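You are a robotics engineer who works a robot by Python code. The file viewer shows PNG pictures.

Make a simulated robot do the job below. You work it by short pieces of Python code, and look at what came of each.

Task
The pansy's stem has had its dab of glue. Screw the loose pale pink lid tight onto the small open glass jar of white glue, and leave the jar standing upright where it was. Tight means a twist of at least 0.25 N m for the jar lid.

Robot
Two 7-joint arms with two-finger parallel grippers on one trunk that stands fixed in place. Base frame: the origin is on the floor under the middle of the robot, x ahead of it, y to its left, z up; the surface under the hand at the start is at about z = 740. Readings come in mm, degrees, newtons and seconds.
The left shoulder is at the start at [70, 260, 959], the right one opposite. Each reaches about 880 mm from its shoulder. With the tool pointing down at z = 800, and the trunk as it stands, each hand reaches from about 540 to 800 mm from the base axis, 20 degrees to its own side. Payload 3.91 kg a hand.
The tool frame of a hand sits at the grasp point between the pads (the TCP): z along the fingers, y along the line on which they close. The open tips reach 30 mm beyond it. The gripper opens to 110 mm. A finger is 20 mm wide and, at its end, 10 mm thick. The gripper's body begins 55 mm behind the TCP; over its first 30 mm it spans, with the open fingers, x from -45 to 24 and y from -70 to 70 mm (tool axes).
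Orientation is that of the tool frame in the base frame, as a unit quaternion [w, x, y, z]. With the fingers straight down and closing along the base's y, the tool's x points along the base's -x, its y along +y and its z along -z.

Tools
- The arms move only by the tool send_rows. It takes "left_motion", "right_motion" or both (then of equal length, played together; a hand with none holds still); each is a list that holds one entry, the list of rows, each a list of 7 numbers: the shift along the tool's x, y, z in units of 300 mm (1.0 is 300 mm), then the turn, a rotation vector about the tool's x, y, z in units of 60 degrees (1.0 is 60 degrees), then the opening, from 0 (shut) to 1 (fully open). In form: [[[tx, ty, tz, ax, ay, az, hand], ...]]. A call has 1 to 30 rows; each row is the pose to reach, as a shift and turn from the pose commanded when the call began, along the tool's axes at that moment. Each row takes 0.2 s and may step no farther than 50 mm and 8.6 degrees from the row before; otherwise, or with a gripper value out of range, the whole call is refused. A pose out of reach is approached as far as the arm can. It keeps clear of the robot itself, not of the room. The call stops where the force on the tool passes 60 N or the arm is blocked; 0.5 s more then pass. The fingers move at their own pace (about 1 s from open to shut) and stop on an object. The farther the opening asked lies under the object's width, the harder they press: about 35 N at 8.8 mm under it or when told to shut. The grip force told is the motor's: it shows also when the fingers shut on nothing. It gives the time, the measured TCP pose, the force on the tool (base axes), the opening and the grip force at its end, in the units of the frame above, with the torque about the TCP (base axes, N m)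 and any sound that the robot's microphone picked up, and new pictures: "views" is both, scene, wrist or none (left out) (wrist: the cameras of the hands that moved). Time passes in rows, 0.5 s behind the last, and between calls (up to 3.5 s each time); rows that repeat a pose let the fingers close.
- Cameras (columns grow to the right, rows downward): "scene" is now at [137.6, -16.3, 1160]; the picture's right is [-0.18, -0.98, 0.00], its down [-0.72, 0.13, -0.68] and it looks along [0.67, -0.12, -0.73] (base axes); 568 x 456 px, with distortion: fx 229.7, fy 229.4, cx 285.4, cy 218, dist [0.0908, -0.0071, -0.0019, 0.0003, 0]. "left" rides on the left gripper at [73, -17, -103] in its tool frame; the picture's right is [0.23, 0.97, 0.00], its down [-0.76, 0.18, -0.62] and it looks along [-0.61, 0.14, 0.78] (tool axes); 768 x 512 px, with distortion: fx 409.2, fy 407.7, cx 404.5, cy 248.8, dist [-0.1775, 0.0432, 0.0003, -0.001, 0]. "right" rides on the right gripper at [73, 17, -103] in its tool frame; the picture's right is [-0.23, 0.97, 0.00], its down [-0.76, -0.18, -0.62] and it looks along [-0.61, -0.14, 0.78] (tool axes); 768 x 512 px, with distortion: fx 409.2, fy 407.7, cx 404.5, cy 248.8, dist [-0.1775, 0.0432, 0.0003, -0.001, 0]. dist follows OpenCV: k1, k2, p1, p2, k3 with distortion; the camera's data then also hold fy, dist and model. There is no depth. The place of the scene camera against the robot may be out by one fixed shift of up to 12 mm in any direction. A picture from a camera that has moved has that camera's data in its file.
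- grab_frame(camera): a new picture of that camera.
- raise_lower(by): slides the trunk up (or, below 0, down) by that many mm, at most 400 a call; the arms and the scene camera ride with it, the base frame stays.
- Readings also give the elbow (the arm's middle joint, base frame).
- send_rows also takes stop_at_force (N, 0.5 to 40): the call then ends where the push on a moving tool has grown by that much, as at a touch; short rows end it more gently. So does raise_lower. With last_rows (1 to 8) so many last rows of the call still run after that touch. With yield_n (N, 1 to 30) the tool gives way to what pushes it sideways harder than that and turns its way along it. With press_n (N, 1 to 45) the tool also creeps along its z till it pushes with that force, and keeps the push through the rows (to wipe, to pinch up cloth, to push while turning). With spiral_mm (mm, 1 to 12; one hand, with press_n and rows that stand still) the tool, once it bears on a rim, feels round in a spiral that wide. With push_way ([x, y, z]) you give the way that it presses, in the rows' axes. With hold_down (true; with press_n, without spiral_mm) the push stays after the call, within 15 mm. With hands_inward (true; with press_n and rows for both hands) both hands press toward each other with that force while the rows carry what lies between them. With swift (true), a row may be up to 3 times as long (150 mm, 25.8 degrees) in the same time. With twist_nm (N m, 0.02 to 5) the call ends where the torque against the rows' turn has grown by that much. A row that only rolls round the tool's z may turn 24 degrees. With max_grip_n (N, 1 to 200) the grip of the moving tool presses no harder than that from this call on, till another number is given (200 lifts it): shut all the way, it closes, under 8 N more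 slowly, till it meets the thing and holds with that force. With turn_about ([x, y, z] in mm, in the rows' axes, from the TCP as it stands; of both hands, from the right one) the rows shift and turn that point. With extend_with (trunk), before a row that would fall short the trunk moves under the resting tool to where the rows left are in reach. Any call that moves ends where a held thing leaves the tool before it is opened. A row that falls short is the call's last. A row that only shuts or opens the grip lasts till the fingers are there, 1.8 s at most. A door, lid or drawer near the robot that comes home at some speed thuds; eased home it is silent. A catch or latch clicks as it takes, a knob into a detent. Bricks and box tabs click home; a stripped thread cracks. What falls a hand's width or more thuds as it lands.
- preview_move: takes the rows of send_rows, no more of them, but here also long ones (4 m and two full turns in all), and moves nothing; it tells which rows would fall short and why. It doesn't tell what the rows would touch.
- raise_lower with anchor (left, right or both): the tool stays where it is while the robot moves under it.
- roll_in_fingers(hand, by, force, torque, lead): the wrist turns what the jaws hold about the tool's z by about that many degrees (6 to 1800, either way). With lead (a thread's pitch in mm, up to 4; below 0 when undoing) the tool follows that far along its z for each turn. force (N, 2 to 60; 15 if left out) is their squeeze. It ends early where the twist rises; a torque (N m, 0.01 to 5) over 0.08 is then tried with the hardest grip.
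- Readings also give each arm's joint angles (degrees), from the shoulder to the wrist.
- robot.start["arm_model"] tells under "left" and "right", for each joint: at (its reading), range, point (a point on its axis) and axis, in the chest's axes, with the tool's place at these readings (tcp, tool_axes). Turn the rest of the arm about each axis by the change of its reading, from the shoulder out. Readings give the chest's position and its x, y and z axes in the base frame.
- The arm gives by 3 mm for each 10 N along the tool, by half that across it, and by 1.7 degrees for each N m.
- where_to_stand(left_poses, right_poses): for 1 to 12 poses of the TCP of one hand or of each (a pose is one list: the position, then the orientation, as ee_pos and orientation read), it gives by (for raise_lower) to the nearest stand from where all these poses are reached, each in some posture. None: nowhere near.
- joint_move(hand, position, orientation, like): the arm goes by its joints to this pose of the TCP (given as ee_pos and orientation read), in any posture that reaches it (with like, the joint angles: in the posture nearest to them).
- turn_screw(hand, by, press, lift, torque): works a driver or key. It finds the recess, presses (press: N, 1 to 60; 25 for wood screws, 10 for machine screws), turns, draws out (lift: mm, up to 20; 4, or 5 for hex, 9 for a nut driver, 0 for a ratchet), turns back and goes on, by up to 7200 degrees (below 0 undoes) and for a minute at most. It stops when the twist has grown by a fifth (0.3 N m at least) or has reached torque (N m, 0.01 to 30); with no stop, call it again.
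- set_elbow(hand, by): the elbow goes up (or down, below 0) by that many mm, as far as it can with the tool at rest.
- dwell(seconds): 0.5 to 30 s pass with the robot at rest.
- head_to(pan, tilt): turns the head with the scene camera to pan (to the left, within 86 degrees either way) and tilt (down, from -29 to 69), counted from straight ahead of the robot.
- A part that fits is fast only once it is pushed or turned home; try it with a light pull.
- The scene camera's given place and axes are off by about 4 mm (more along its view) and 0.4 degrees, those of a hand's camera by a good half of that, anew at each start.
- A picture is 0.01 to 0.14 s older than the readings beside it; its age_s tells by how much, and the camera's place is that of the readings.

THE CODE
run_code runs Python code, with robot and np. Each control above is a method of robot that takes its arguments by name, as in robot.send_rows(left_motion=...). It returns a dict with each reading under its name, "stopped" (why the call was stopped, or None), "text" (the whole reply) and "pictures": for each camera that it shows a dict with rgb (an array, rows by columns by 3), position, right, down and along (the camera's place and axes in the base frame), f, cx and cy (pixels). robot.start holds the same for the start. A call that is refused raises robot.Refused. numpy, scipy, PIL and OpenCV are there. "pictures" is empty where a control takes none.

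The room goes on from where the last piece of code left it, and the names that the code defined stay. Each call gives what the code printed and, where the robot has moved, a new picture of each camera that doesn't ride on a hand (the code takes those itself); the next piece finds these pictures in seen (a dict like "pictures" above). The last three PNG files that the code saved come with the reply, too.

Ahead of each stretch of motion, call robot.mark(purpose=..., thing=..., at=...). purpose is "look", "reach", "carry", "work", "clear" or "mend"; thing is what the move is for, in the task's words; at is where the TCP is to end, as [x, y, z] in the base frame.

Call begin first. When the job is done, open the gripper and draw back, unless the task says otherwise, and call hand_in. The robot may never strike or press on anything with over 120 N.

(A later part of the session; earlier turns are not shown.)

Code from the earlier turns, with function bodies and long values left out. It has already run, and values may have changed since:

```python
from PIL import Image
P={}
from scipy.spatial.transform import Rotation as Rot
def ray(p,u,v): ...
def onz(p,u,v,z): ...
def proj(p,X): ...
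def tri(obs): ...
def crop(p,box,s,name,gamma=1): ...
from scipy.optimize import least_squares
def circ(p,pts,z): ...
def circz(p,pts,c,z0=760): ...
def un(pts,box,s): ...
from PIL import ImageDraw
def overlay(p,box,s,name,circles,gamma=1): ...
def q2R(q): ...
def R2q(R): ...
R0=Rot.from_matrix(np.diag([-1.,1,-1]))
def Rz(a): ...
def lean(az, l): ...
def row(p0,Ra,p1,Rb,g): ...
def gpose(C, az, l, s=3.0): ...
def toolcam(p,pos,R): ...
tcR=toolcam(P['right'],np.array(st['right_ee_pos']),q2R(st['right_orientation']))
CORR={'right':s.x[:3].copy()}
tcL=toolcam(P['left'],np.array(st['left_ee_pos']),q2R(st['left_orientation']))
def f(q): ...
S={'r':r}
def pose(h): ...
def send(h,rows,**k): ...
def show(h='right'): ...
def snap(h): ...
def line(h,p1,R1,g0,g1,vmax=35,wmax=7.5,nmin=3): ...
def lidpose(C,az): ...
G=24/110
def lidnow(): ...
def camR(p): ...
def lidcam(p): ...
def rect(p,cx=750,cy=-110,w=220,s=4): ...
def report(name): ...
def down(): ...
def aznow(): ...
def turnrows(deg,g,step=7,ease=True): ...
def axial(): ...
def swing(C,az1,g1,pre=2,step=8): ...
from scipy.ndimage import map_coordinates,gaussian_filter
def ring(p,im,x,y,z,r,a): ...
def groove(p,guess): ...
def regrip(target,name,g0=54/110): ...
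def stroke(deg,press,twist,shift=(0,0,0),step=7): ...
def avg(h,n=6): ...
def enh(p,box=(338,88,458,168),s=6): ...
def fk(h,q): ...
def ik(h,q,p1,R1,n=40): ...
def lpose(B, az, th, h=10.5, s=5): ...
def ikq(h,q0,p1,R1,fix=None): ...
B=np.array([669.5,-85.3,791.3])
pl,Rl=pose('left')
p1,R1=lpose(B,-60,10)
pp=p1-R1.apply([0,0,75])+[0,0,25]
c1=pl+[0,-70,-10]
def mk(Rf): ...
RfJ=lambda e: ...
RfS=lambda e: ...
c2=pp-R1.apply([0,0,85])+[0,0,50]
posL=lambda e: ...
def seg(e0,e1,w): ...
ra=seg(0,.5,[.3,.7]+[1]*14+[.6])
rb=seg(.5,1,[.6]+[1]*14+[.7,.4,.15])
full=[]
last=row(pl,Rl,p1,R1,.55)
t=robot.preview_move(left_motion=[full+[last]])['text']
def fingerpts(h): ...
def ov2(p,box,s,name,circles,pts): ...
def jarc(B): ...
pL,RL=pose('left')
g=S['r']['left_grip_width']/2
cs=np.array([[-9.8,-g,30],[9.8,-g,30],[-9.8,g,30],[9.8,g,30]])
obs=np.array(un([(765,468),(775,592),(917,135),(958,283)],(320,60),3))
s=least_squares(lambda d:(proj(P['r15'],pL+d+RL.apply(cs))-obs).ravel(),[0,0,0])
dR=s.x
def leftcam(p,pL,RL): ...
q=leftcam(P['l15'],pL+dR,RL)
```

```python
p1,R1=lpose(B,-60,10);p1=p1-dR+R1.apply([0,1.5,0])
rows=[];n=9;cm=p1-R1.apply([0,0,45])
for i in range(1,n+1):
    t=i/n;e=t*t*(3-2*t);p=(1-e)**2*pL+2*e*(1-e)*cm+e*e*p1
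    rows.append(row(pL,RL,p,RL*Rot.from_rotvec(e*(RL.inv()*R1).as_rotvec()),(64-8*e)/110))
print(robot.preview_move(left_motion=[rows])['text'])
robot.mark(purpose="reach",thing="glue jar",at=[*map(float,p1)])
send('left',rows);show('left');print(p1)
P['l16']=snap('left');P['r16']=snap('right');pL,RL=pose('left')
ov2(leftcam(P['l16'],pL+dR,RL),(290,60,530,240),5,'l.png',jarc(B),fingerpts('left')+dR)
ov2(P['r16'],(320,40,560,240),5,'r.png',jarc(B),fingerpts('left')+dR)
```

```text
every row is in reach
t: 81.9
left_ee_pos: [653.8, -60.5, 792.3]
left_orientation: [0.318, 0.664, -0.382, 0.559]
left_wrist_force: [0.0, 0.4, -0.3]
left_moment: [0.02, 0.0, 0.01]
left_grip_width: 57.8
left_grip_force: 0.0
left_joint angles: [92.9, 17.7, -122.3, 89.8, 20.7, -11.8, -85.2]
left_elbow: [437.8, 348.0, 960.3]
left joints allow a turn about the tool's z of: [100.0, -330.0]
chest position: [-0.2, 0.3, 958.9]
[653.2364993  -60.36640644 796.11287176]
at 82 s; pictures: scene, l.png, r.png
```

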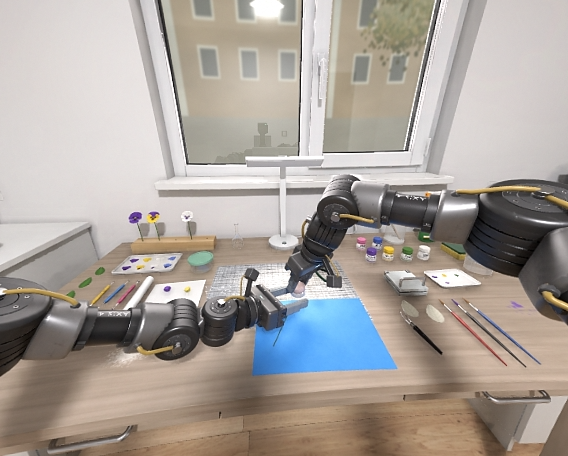

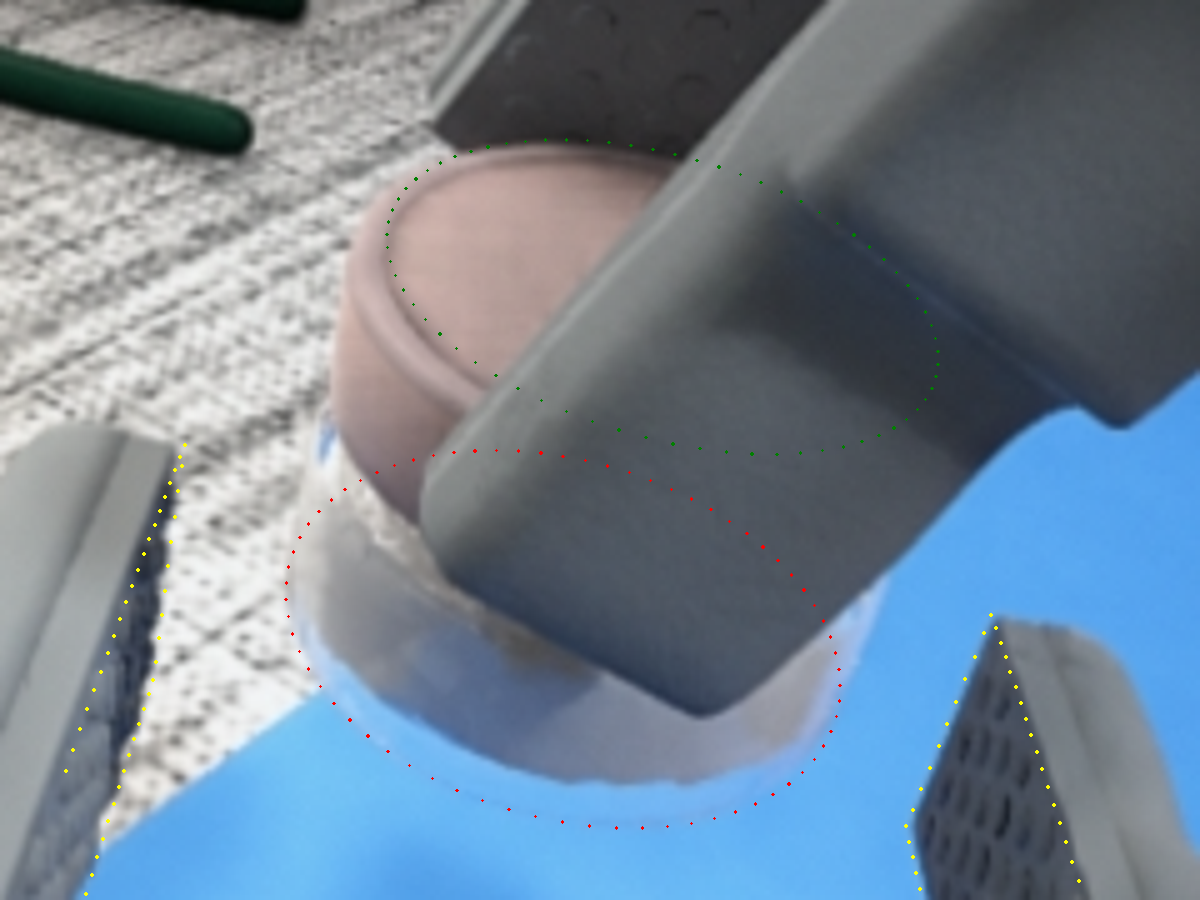

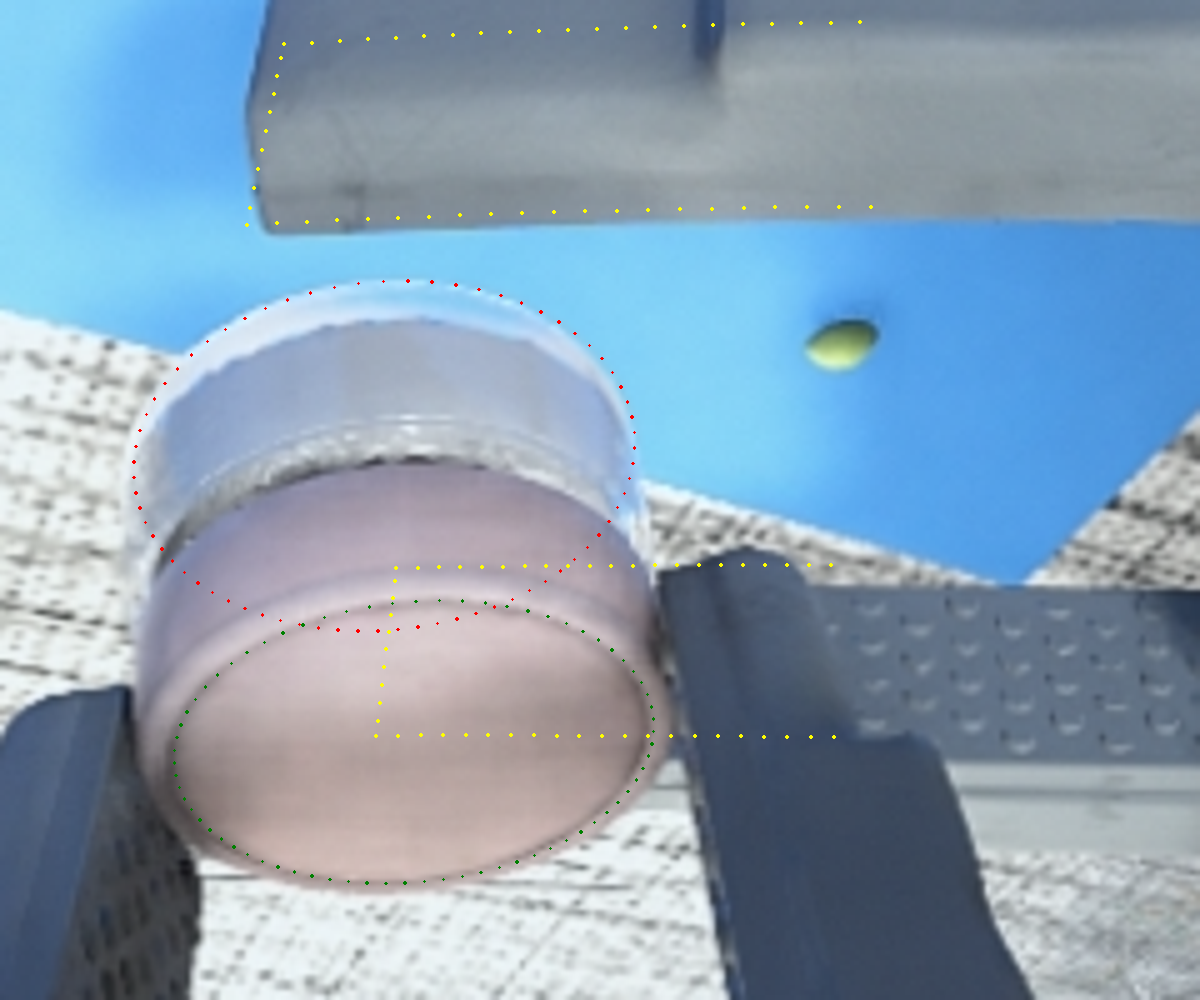

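```python
g=29.5
gl=un([(386,250),(400,205),(450,170),(540,152),(640,160),(410,310),(470,372)],(290,60),5)
bl=un([(300,620),(370,735),(500,808),(640,826),(780,790),(845,700)],(290,60),5)
def ldist(p,X0,X1,uv):
    o,d=ray(p,*uv);n=np.cross(d,X1-X0);return (X0-o)@n/np.linalg.norm(n)
def f(d):
    W=lambda *x:pL+d+RL.apply(x);p=P['r16'];U=lambda *a:un([a],(320,40),5)[0]
    e=list((proj(p,W(9.8,g,30))[0]-U(263,235))*.37)
    e+=[ldist(p,W(9.8,g,30),W(9.8,g,0),U(900,219)),ldist(p,W(9.8,-g,30),W(9.8,-g,0),U(1000,762)),ldist(p,W(-9.8,-g,30),W(-9.8,-g,0),U(1000,587))]
    q=leftcam(P['l16'],pL+d,RL)
    e+=[.6*(np.linalg.norm(onz(q,*uv,B[2]+28.3)[:2]-B[:2])-17) for uv in gl]+[.6*(np.linalg.norm(onz(q,*uv,B[2]+1)[:2]-B[:2])-19.5) for uv in bl]
    return np.array(e)
s=least_squares(f,dR);print(s.x.round(1),s.fun.round(1));d16=s.x
pt,Rt=lpose(B,-60,10,h=11,s=6);dl=pt-(pL+d16);print(dl.round(1),RL.inv().apply(dl).round(1),np.degrees((RL.inv()*Rt).as_rotvec()))
```

```text
[ 1.5 -1.6  1.7] [ 0.2  0.1  0.  -0.2 -0.4  0.2  0.2  0.2  0.1 -0.   0.1  0.2 -0.3 -0.1
 -0.1 -0.3 -0.1  0.3]
[ 1.5 -1.3  2.7] [ 2.9 -0.7  1.4] [-0.44694872 -0.02839957 -0.19881174]
at 82 s; pictures: none, as the robot has not moved
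```

```python
p1=pL+dl
rows=[row(pL,RL,pL+.6*dl,Rt,56/110),row(pL,RL,p1,Rt,52/110),row(pL,RL,p1,Rt,48/110),row(pL,RL,p1,Rt,44/110),row(pL,RL,p1,Rt,40/110),row(pL,RL,p1,Rt,36/110)]+[row(pL,RL,p1,Rt,G)]*3
send('left',rows);show('both')
P['l17']=snap('left');P['r17']=snap('right');pL,RL=pose('left')
ov2(leftcam(P['l17'],pL+d16,RL),(290,60,530,240),5,'l.png',jarc(B),fingerpts('left')+d16)
ov2(P['r17'],(320,40,560,240),5,'r.png',jarc(B),fingerpts('left')+d16)
```

```text
t: 84.1
left_ee_pos: [655.7, -62.0, 797.5]
left_orientation: [0.324, 0.66, -0.382, 0.559]
left_wrist_force: [-0.9, 0.1, 0.4]
left_mean force: [-0.36, 0.05, 0.16]
left_moment: [0.0, -0.02, -0.03]
left_grip_width: 38.8
left_grip_force: 34.7
left_joint angles: [92.8, 17.5, -121.9, 89.0, 20.7, -10.7, -84.9]
left_elbow: [442.0, 348.7, 958.5]
right_ee_pos: [662.2, -88.6, 840.3]
right_orientation: [0.204, -0.296, 0.931, 0.06]
right_wrist_force: [-0.1, -0.4, -1.5]
right_mean force: [0.1, 0.28, -0.72]
right_moment: [0.01, -0.02, -0.02]
right_grip_width: 37.6
right_grip_force: 35.2
right_joint angles: [109.7, 15.8, -101.5, 78.8, -66.2, 7.3, 121.3]
right_elbow: [422.3, -334.5, 1074.8]
left joints allow a turn about the tool's z of: [100.0, -330.0]
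chest position: [-0.2, 0.4, 958.9]
at 84 s; pictures: scene, l.png, r.png
```

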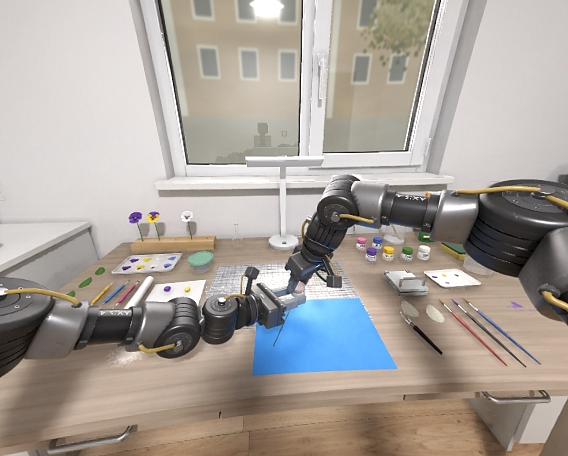

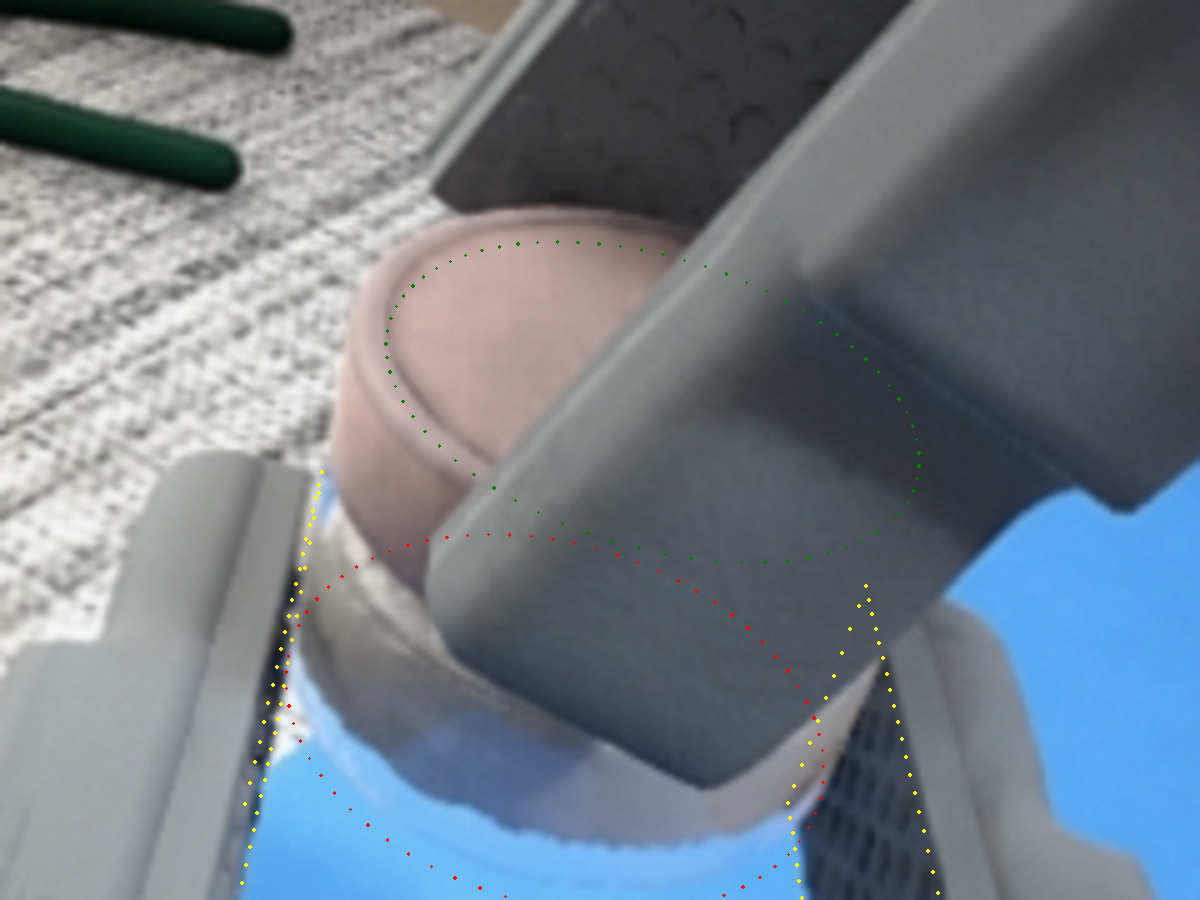

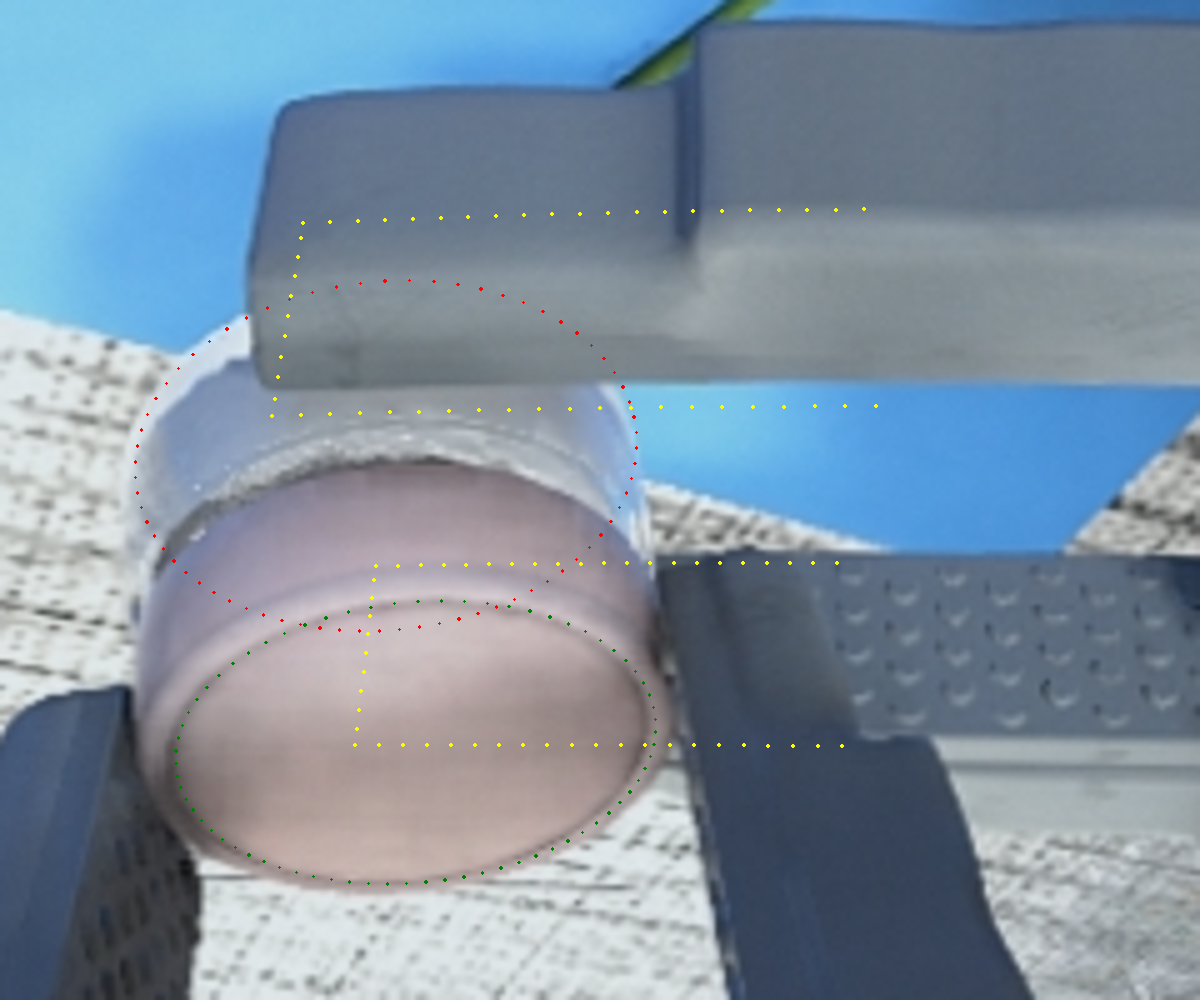

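```python
p0,Ra=pose('right');c0=lidnow()[0]+[0,0,.6];az0=aznow()
def unwrap(rows):
    prev=np.zeros(3)
    for rw in rows:
        v=np.array(rw[3:6]);n=np.linalg.norm(v)
        if n>1e-6 and np.linalg.norm(v/n*(n-6)-prev)<np.linalg.norm(v-prev): v=v/n*(n-6)
        prev=v;rw[3:6]=[*map(float,v)]
    return rows
GO=49/110
Eo=((Rz(az0)*R0).inv()*Ra).as_rotvec();t0=Ra.inv().apply(c0-p0);t1=np.array([0,0,35.5])
rows=[[0,0,0,0,0,0,GO]]
for e,a in zip([.05,.17,.34,.53,.72,.87,.96,1],[2,7,13,19,25,32,39,47]):
    R=Rz(az0+a)*R0*Rot.from_rotvec((1-e)*Eo);rows.append(row(p0,Ra,c0-R.apply(t0+e*(t1-t0)),R,GO))
a=az0+47;w=np.array([.6,.85,1,1,1,1,1,1,1,.85,.55,.25]);
for x in a+(268-a)*np.cumsum(w)/w.sum():
    R=Rz(x)*R0;rows.append(row(p0,Ra,c0-R.apply(t1),R,GO))
rows=unwrap(rows)
t=robot.preview_move(right_motion=[rows])['text'];print(t)
if t.startswith('every'):
    robot.mark(purpose="reach",thing="pale pink lid",at=[*map(float,c0+[0,0,33.5])])
    send('right',rows);show('both')
    P['l18']=snap('left');P['r18']=snap('right')
    crop(P['l18'],(240,40,600,280),3,'l.png');crop(P['r18'],(280,60,540,280),4,'r.png')
```

```text
every row is in reach
t: 88.9
left_ee_pos: [655.9, -62.0, 797.1]
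left_orientation: [0.324, 0.661, -0.382, 0.558]
left_wrist_force: [0.1, 0.2, 0.2]
left_moment: [0.02, 0.03, 0.0]
left_grip_width: 38.8
left_grip_force: 34.4
left_joint angles: [92.8, 17.5, -121.9, 89.0, 20.6, -10.7, -84.8]
left_elbow: [442.0, 348.7, 958.5]
right_ee_pos: [669.0, -82.5, 842.9]
right_orientation: [0.001, 0.719, 0.695, 0.001]
right_wrist_force: [-0.1, 0.2, -1.0]
right_moment: [0.0, -0.02, 0.01]
right_grip_width: 48.7
right_grip_force: 0.1
right_joint angles: [117.6, -11.5, -146.8, 46.8, -56.8, 60.7, -115.1]
right_elbow: [408.0, -166.4, 1105.9]
right joints allow a turn about the tool's z of: [310.0, -60.0]
chest position: [1.2, 0.1, 958.7]
at 89 s; pictures: scene, l.png, r.png
```

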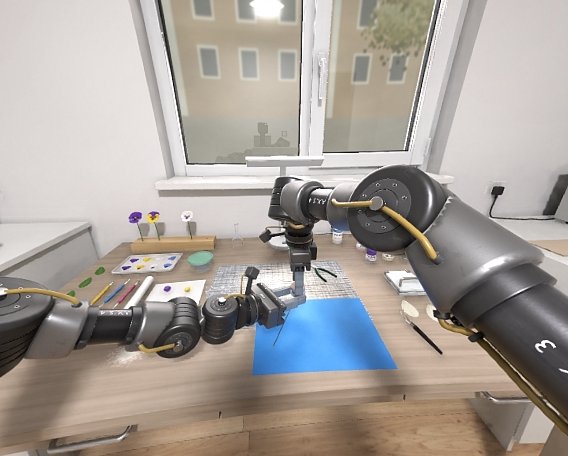

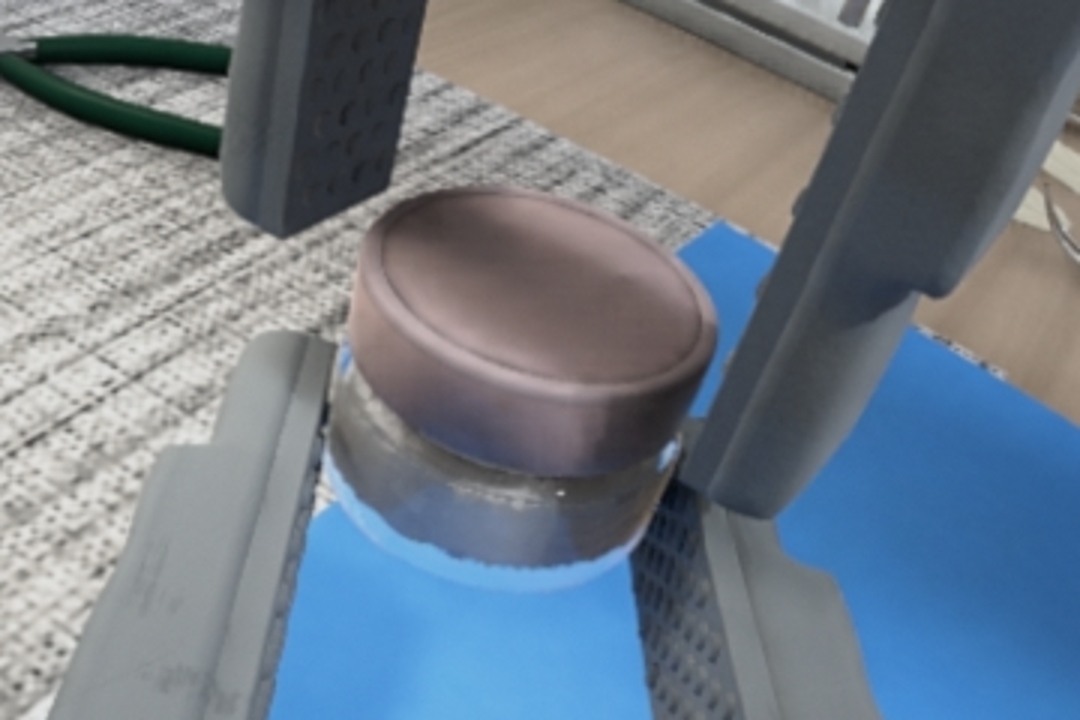

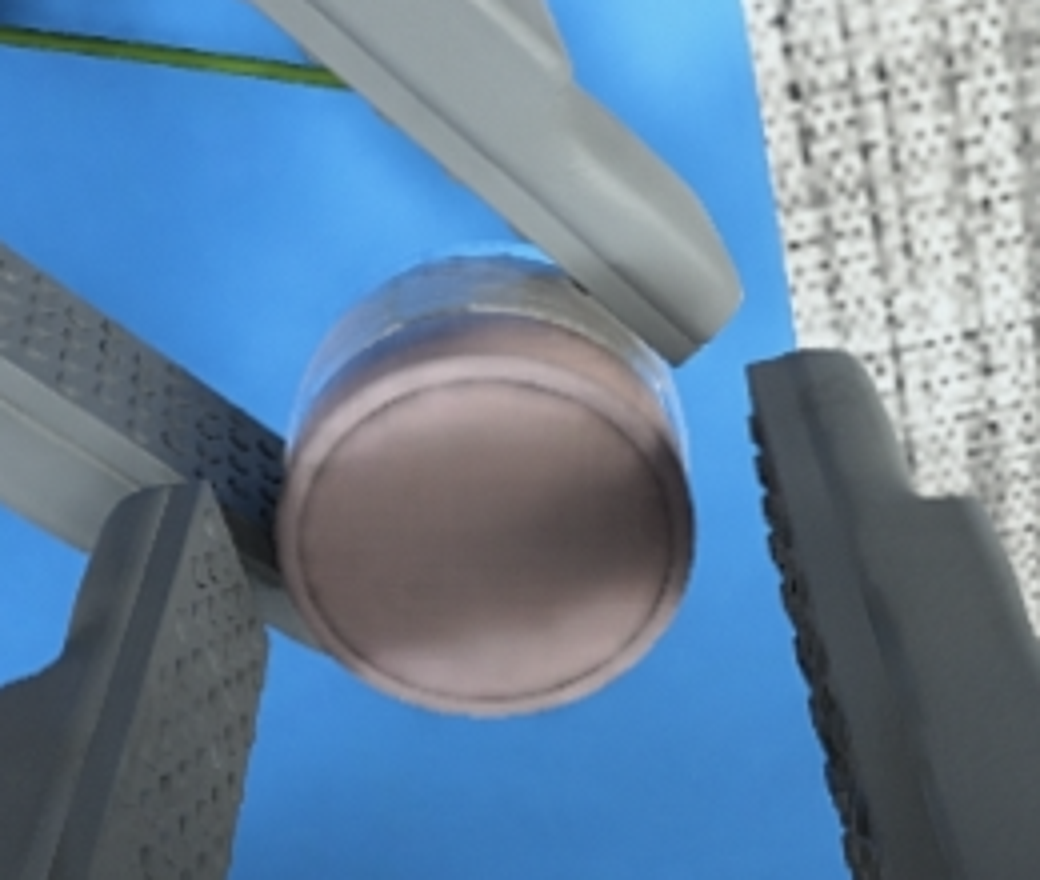

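```python
def rigid(h,p,pos=None,R=None):
    if pos is None: pos,R=p['tcp'],p['R']
    tc=tcL if h=='left' else tcR;q=dict(p);q['position']=pos+R.apply(tc['position']+CORR[h])
    for k in('right','down','along'):q[k]=R.apply(tc[k])
    return q
def groove2(p,x):
    im=gaussian_filter(np.log(p['rgb'].astype(float).mean(2)+10),.5);x=np.array(x,float)
    for it in range(2):
        pts=[]
        for a in np.linspace(0,2*np.pi,48,endpoint=False):
            rr=np.arange(15.4,18.61,.1);aa=a+np.linspace(-.05,.05,5)
            pr=np.array([ring(p,im,*x,r_,aa).mean() for r_ in rr]);k=5
            rid=np.minimum(pr[2*k:],pr[:-2*k])-pr[k:-k]+.5*(pr[2*k:]+pr[:-2*k]-2*pr[k:-k]);i=rid.argmax()
            if rid[i]>.02: r_=rr[k+i];pts.append(proj(p,x+[r_*np.cos(a),r_*np.sin(a),0])[0])
        D=np.array([ray(p,*u)[1] for u in pts]);o=p['position']
        f=lambda q:np.linalg.norm((o+D*((q[2]-o[2])/D[:,2])[:,None])[:,:2]-q[:2],axis=1)-17
        s=least_squares(f,x,loss='soft_l1',f_scale=.1);x=s.x
    return x,len(pts),np.median(abs(s.fun))
pR,RR_=pose('right');q=rigid('right',P['r18'])
x,sc=groove(q,pR-[0,0,25]);x,n,e=groove2(q,x);print('right',x.round(2),n,e,'tool',RR_.inv().apply(x-pR).round(2));xr=x
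overlay(q,(280,60,540,280),4,'r.png',[(*x,17,'green')])
ql_=rigid('left',P['l18']);x,sc=groove(ql_,B+[-1,1,29]);x,n,e=groove2(ql_,x);print('left',x.round(2),n,e);xl=x
g=24.8;cs=np.array([[9.8,g,30],[-9.8,g,30],[9.8,-g,30]]);print((proj(ql_,pR+RR_.apply(cs))+.5-[240,40])*3)
obs=np.array(un([(285,238),(389,187),(681,481)],(240,40),3))
s=least_squares(lambda d:(proj(ql_,pR+d+RR_.apply(cs))-obs).ravel(),[0,0,0]);print(s.x.round(1),s.fun.round(1),'lid in right tool',RR_.inv().apply(xl-pR-s.x).round(2))
ov2(ql_,(240,40,600,280),3,'l.png',[(*xl,17,'green'),(*xl[:2],xl[2]-10.5,19.2,'red'),(*xl[:2],xl[2]-27.3,19.5,'red')],fingerpts('right')+xl-xr)
```

```text
right [667.6  -85.05 814.94] 48 0.0026477381354350626 tool [-2.6  -1.39 27.95]
left [669.4  -85.61 817.75] 47 0.06900688766592111
[[281.46602102 253.14619701]
 [392.98764645 197.54627621]
 [679.0230906  494.62188354]]
[ 0.6 -0.5  1.1] [-1.1  0.7  1.5 -0.5 -0.2 -0.2] lid in right tool [-2.58 -0.15 26.28]
at 89 s; pictures: r.png, l.png
```

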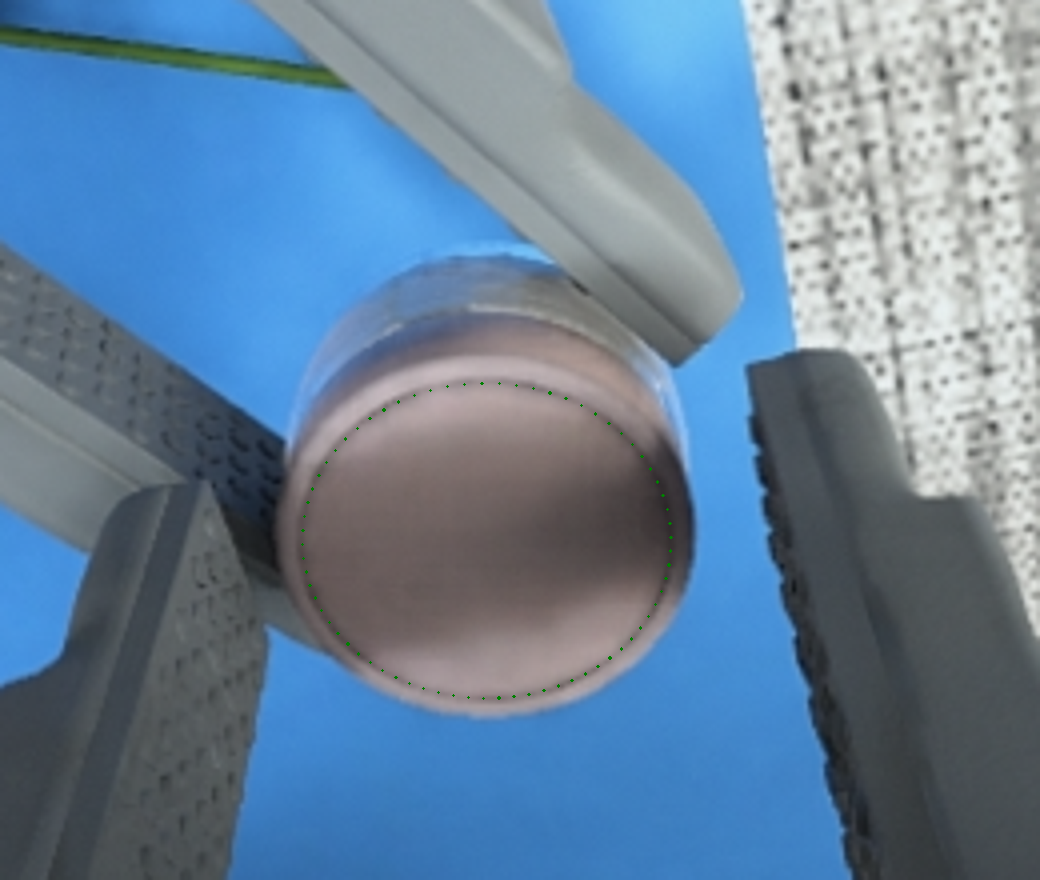

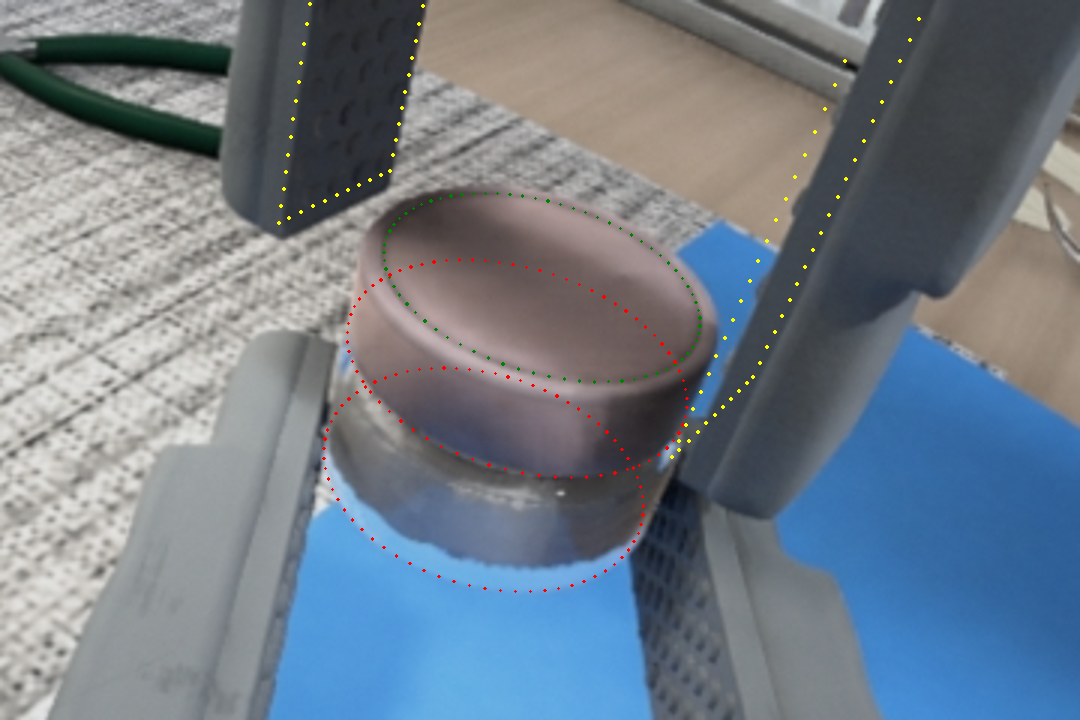

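```python
d=np.array([-1.6,-0.9,3.5])/300
rows=[[*map(float,d*k),0,0,0,g_] for k,g_ in((.5,GO),(1,GO),(1,G),(1,G))]
send('right',rows,max_grip_n=14);show('both')
def look(n):
    P['l%d'%n]=snap('left');P['r%d'%n]=snap('right');pR,RR_=pose('right');q=rigid('right',P['r%d'%n])
    x,sc=groove(q,pR+RR_.apply([0,0,24]));x,_,_=groove2(q,x);x=q['position']+(x-q['position'])*.988;t=RR_.inv().apply(x-pR);print('lid top in right tool',t.round(2))
    q=rigid('left',P['l%d'%n],P['l18']['tcp'],P['l18']['R'])
    overlay(q,(270,70,530,260),4,'l.png',[(*xl,17,'green'),(*xl[:2],xl[2]-10.5,19.2,'red'),(*xl[:2],xl[2]-27.3,19.5,'red')]);crop(P['r%d'%n],(280,80,540,280),3,'r.png');return t
look(19)
```

```text
t: 90.7
left_ee_pos: [655.9, -61.9, 797.2]
left_orientation: [0.324, 0.661, -0.383, 0.558]
left_wrist_force: [-0.3, -0.3, -0.4]
left_mean force: [0.15, -0.34, -0.18]
left_moment: [0.02, 0.01, 0.0]
left_grip_width: 38.8
left_grip_force: 34.6
left_joint angles: [92.8, 17.5, -121.9, 89.0, 20.6, -10.7, -84.8]
left_elbow: [442.0, 348.7, 958.5]
right_ee_pos: [669.5, -86.5, 839.8]
right_orientation: [0.001, 0.721, 0.693, 0.0]
right_wrist_force: [-0.6, 0.6, -0.1]
right_mean force: [-0.49, -0.11, 0.3]
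right_moment: [0.01, 0.01, 0.04]
right_grip_width: 37.9
right_grip_force: 12.9
right_joint angles: [117.5, -10.8, -146.0, 47.8, -56.9, 59.5, -114.8]
right_elbow: [410.9, -170.9, 1102.9]
right joints allow a turn about the tool's z of: [310.0, -60.0]
chest position: [1.0, 0.1, 958.8]
lid top in right tool [ 1.180e+00 -1.000e-02  2.233e+01]
at 91 s; pictures: scene, l.png, r.png
```

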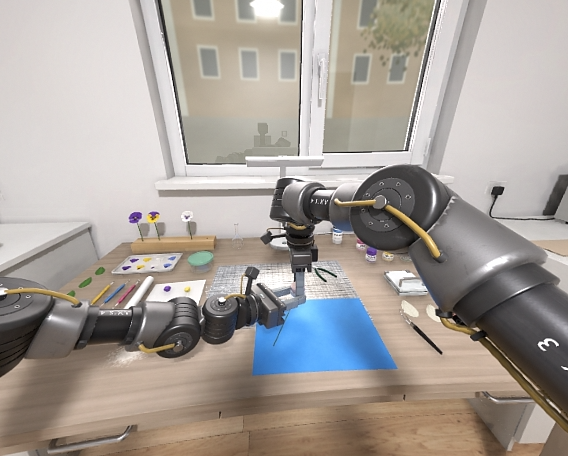

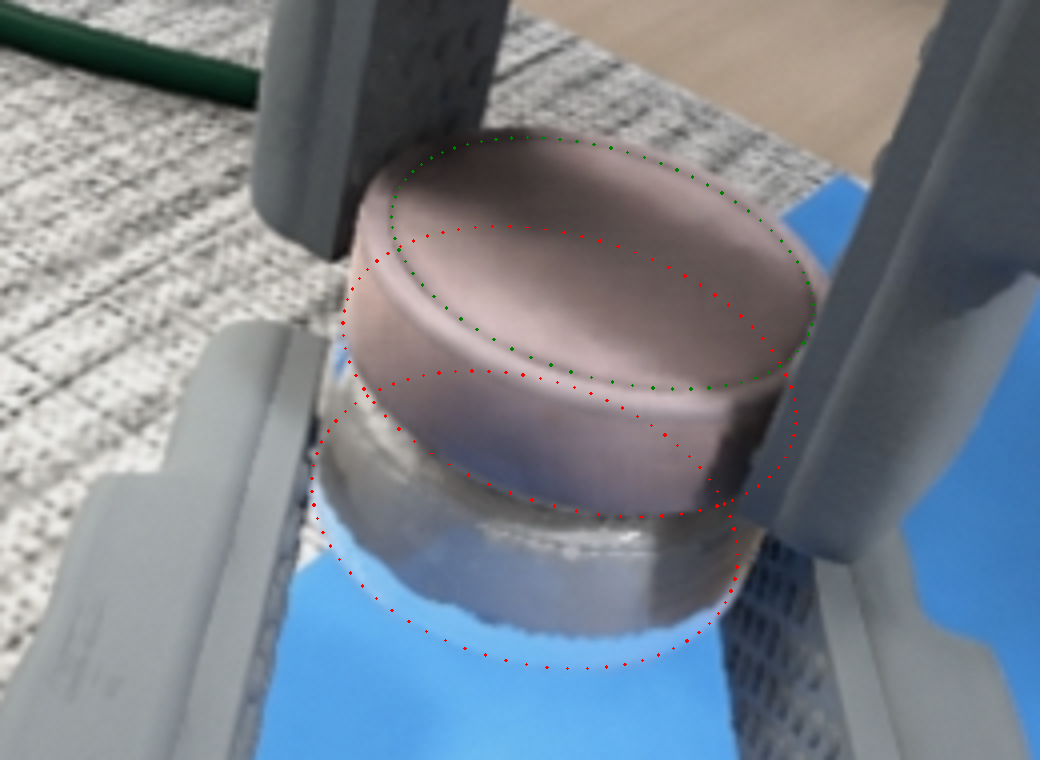

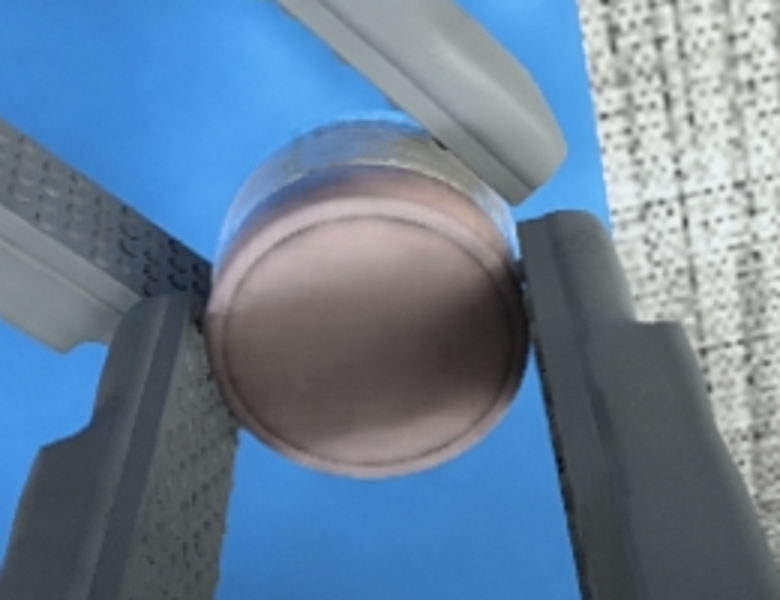

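```python
def roll(deg,lead,about,twist,step=8.3):
    n=int(np.ceil(deg/step))+1;w=np.ones(n);w[0]=w[-1]=.5;a=np.cumsum(w)/w.sum()*deg
    rows=[[0,0,float(lead*x/360/300),0,0,float(x/60),G] for x in a]
    t=robot.preview_move(right_motion=[rows],turn_about=about)['text'];print(t);assert t.startswith('every')
    robot.mark(purpose="work",thing="pale pink lid",at=[*map(float,pose('right')[0]-[0,0,lead*deg/360])])
    send('right',rows,turn_about=about,twist_nm=twist);show('both');print('az',aznow()%360)
roll(125,3.5,[1.2,0,25],0.15);look(20)
```

```text
every row is in reach
t: 94.6
left_ee_pos: [655.9, -61.9, 797.8]
left_orientation: [0.324, 0.663, -0.383, 0.556]
left_wrist_force: [0.9, 0.3, -0.9]
left_moment: [0.02, 0.01, -0.03]
left_grip_width: 38.8
left_grip_force: 33.9
left_joint angles: [93.0, 17.5, -121.9, 89.0, 20.2, -10.7, -84.5]
left_elbow: [437.4, 348.5, 962.8]
right_ee_pos: [668.0, -83.6, 838.9]
right_orientation: [0.0, 0.948, -0.318, -0.001]
right_wrist_force: [-1.8, -0.1, 0.5]
right_moment: [0.02, 0.01, 0.03]
right_grip_width: 37.9
right_grip_force: 13.0
right_joint angles: [113.8, -12.8, -142.0, 38.6, -70.5, 58.5, -2.5]
right_elbow: [412.2, -157.0, 1084.9]
right joints allow a turn about the tool's z of: [190.0, -180.0]
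chest position: [1.0, 0.2, 959.1]
az 142.9126958837449
lid top in right tool [ 1.18 -0.18 22.41]
at 95 s; pictures: scene, l.png, r.png
```

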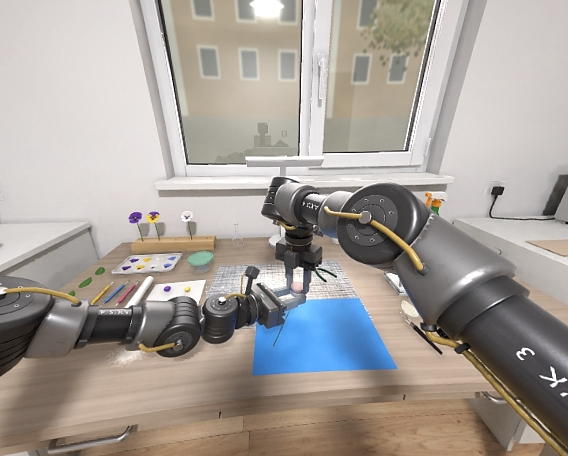

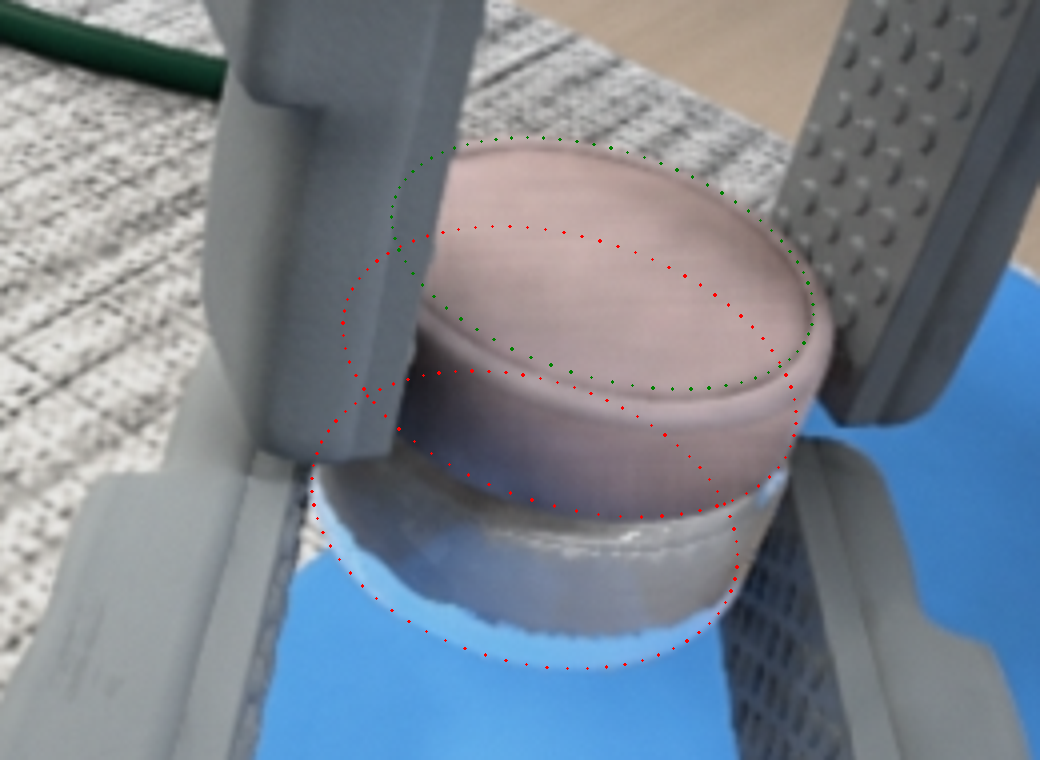

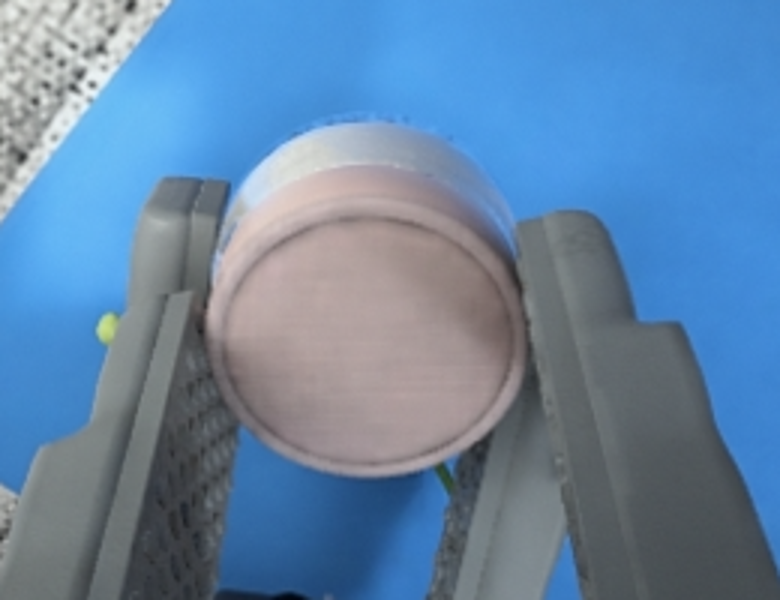

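```python
roll(135,3.0,[1.2,0,25],0.15);look(21)
```

```text
every row is in reach
t: 98.4
left_ee_pos: [654.7, -61.6, 797.2]
left_orientation: [0.322, 0.662, -0.384, 0.557]
left_wrist_force: [0.0, -0.9, 0.1]
left_moment: [0.12, -0.06, -0.08]
left_grip_width: 38.8
left_grip_force: 34.5
left_joint angles: [93.0, 17.5, -122.0, 89.0, 20.3, -10.6, -84.7]
left_elbow: [437.4, 348.5, 962.8]
right_ee_pos: [670.3, -84.3, 838.6]
right_orientation: [0.001, -0.072, 0.997, 0.0]
right_wrist_force: [0.0, 1.3, -0.2]
right_moment: [-0.06, -0.01, 0.01]
right_grip_width: 37.9
right_grip_force: 13.1
right_joint angles: [113.6, -12.9, -142.9, 38.3, -69.5, 59.0, 132.8]
right_elbow: [413.9, -156.6, 1081.0]
right joints allow a turn about the tool's z of: [50.0, -320.0]
chest position: [-0.2, 0.3, 959.1]
az 8.261069005144577
lid top in right tool [ 0.99 -0.11 22.31]
at 98 s; pictures: scene, l.png, r.png
```

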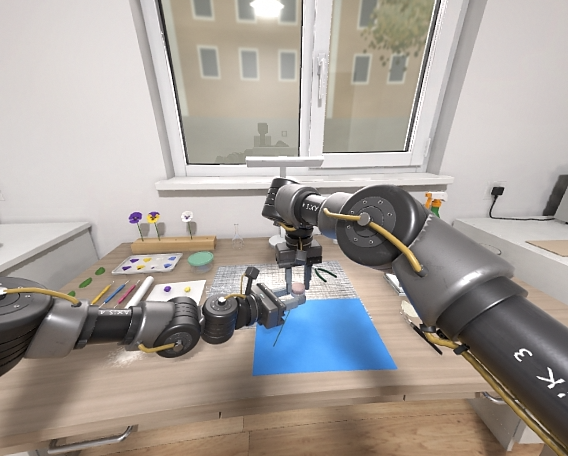

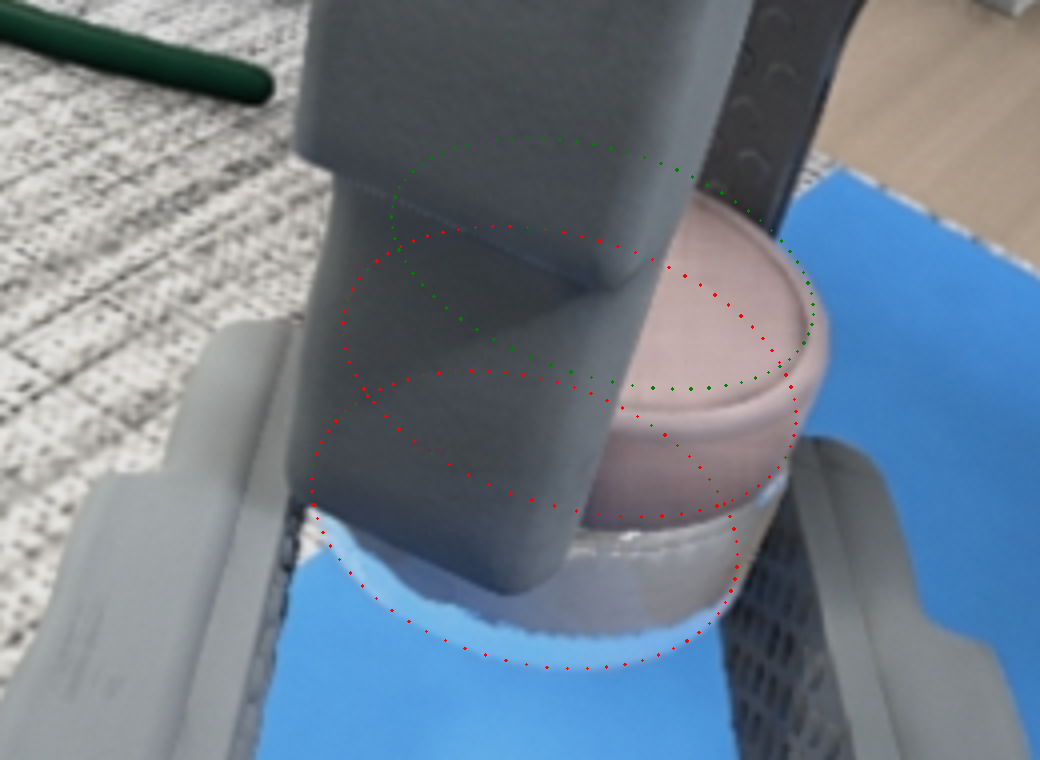

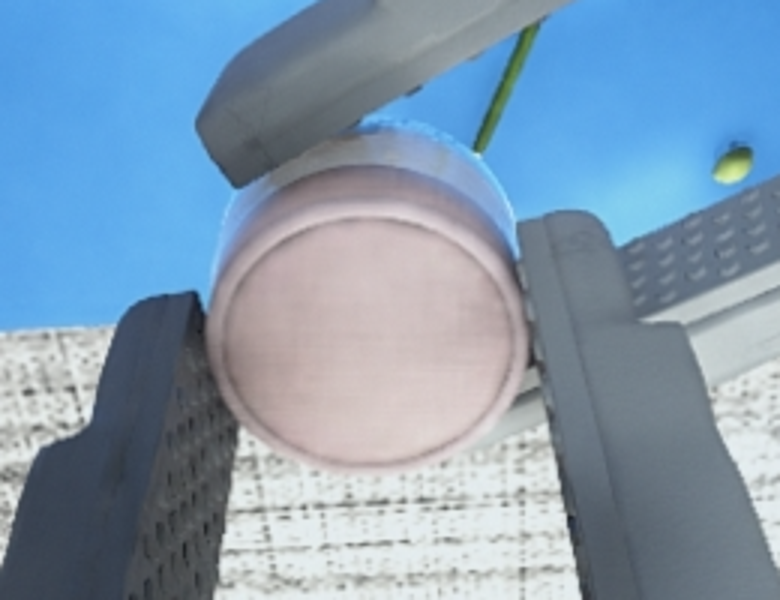

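```python
GO=47/110;w=np.array([.4,.8,1,1,1,1,1,1,1,.8,.4]);a=np.cumsum(w)/w.sum()*200
rows=[[0,0,0,0,0,0,GO]]+[[0,0,0,0,0,float(-x/60),GO] for x in a]
t=robot.preview_move(right_motion=[rows])['text'];print(t);assert t.startswith('every')
robot.mark(purpose="work",thing="pale pink lid",at=[*map(float,pose('right')[0])])
send('right',rows);show('both');t22=look(22)
```

```text
every row is in reach
t: 101.6
left_ee_pos: [655.1, -61.6, 797.3]
left_orientation: [0.324, 0.662, -0.383, 0.557]
left_wrist_force: [0.2, -0.5, -0.5]
left_moment: [0.01, 0.01, -0.04]
left_grip_width: 38.8
left_grip_force: 35.0
left_joint angles: [93.0, 17.6, -121.9, 89.1, 20.3, -10.7, -84.6]
left_elbow: [440.2, 348.3, 960.8]
right_ee_pos: [669.2, -84.0, 837.5]
right_orientation: [0.0, 0.97, 0.245, 0.0]
right_wrist_force: [0.1, 0.7, 0.5]
right_moment: [-0.02, 0.01, -0.05]
right_grip_width: 47.3
right_grip_force: 0.0
right_joint angles: [118.1, -10.9, -147.8, 49.3, -52.5, 60.2, -51.6]
right_elbow: [408.1, -173.8, 1111.4]
right joints allow a turn about the tool's z of: [250.0, -120.0]
chest position: [0.2, -1.5, 960.0]
lid top in right tool [-0.84 -0.88 21.45]
at 102 s; pictures: scene, l.png, r.png
```

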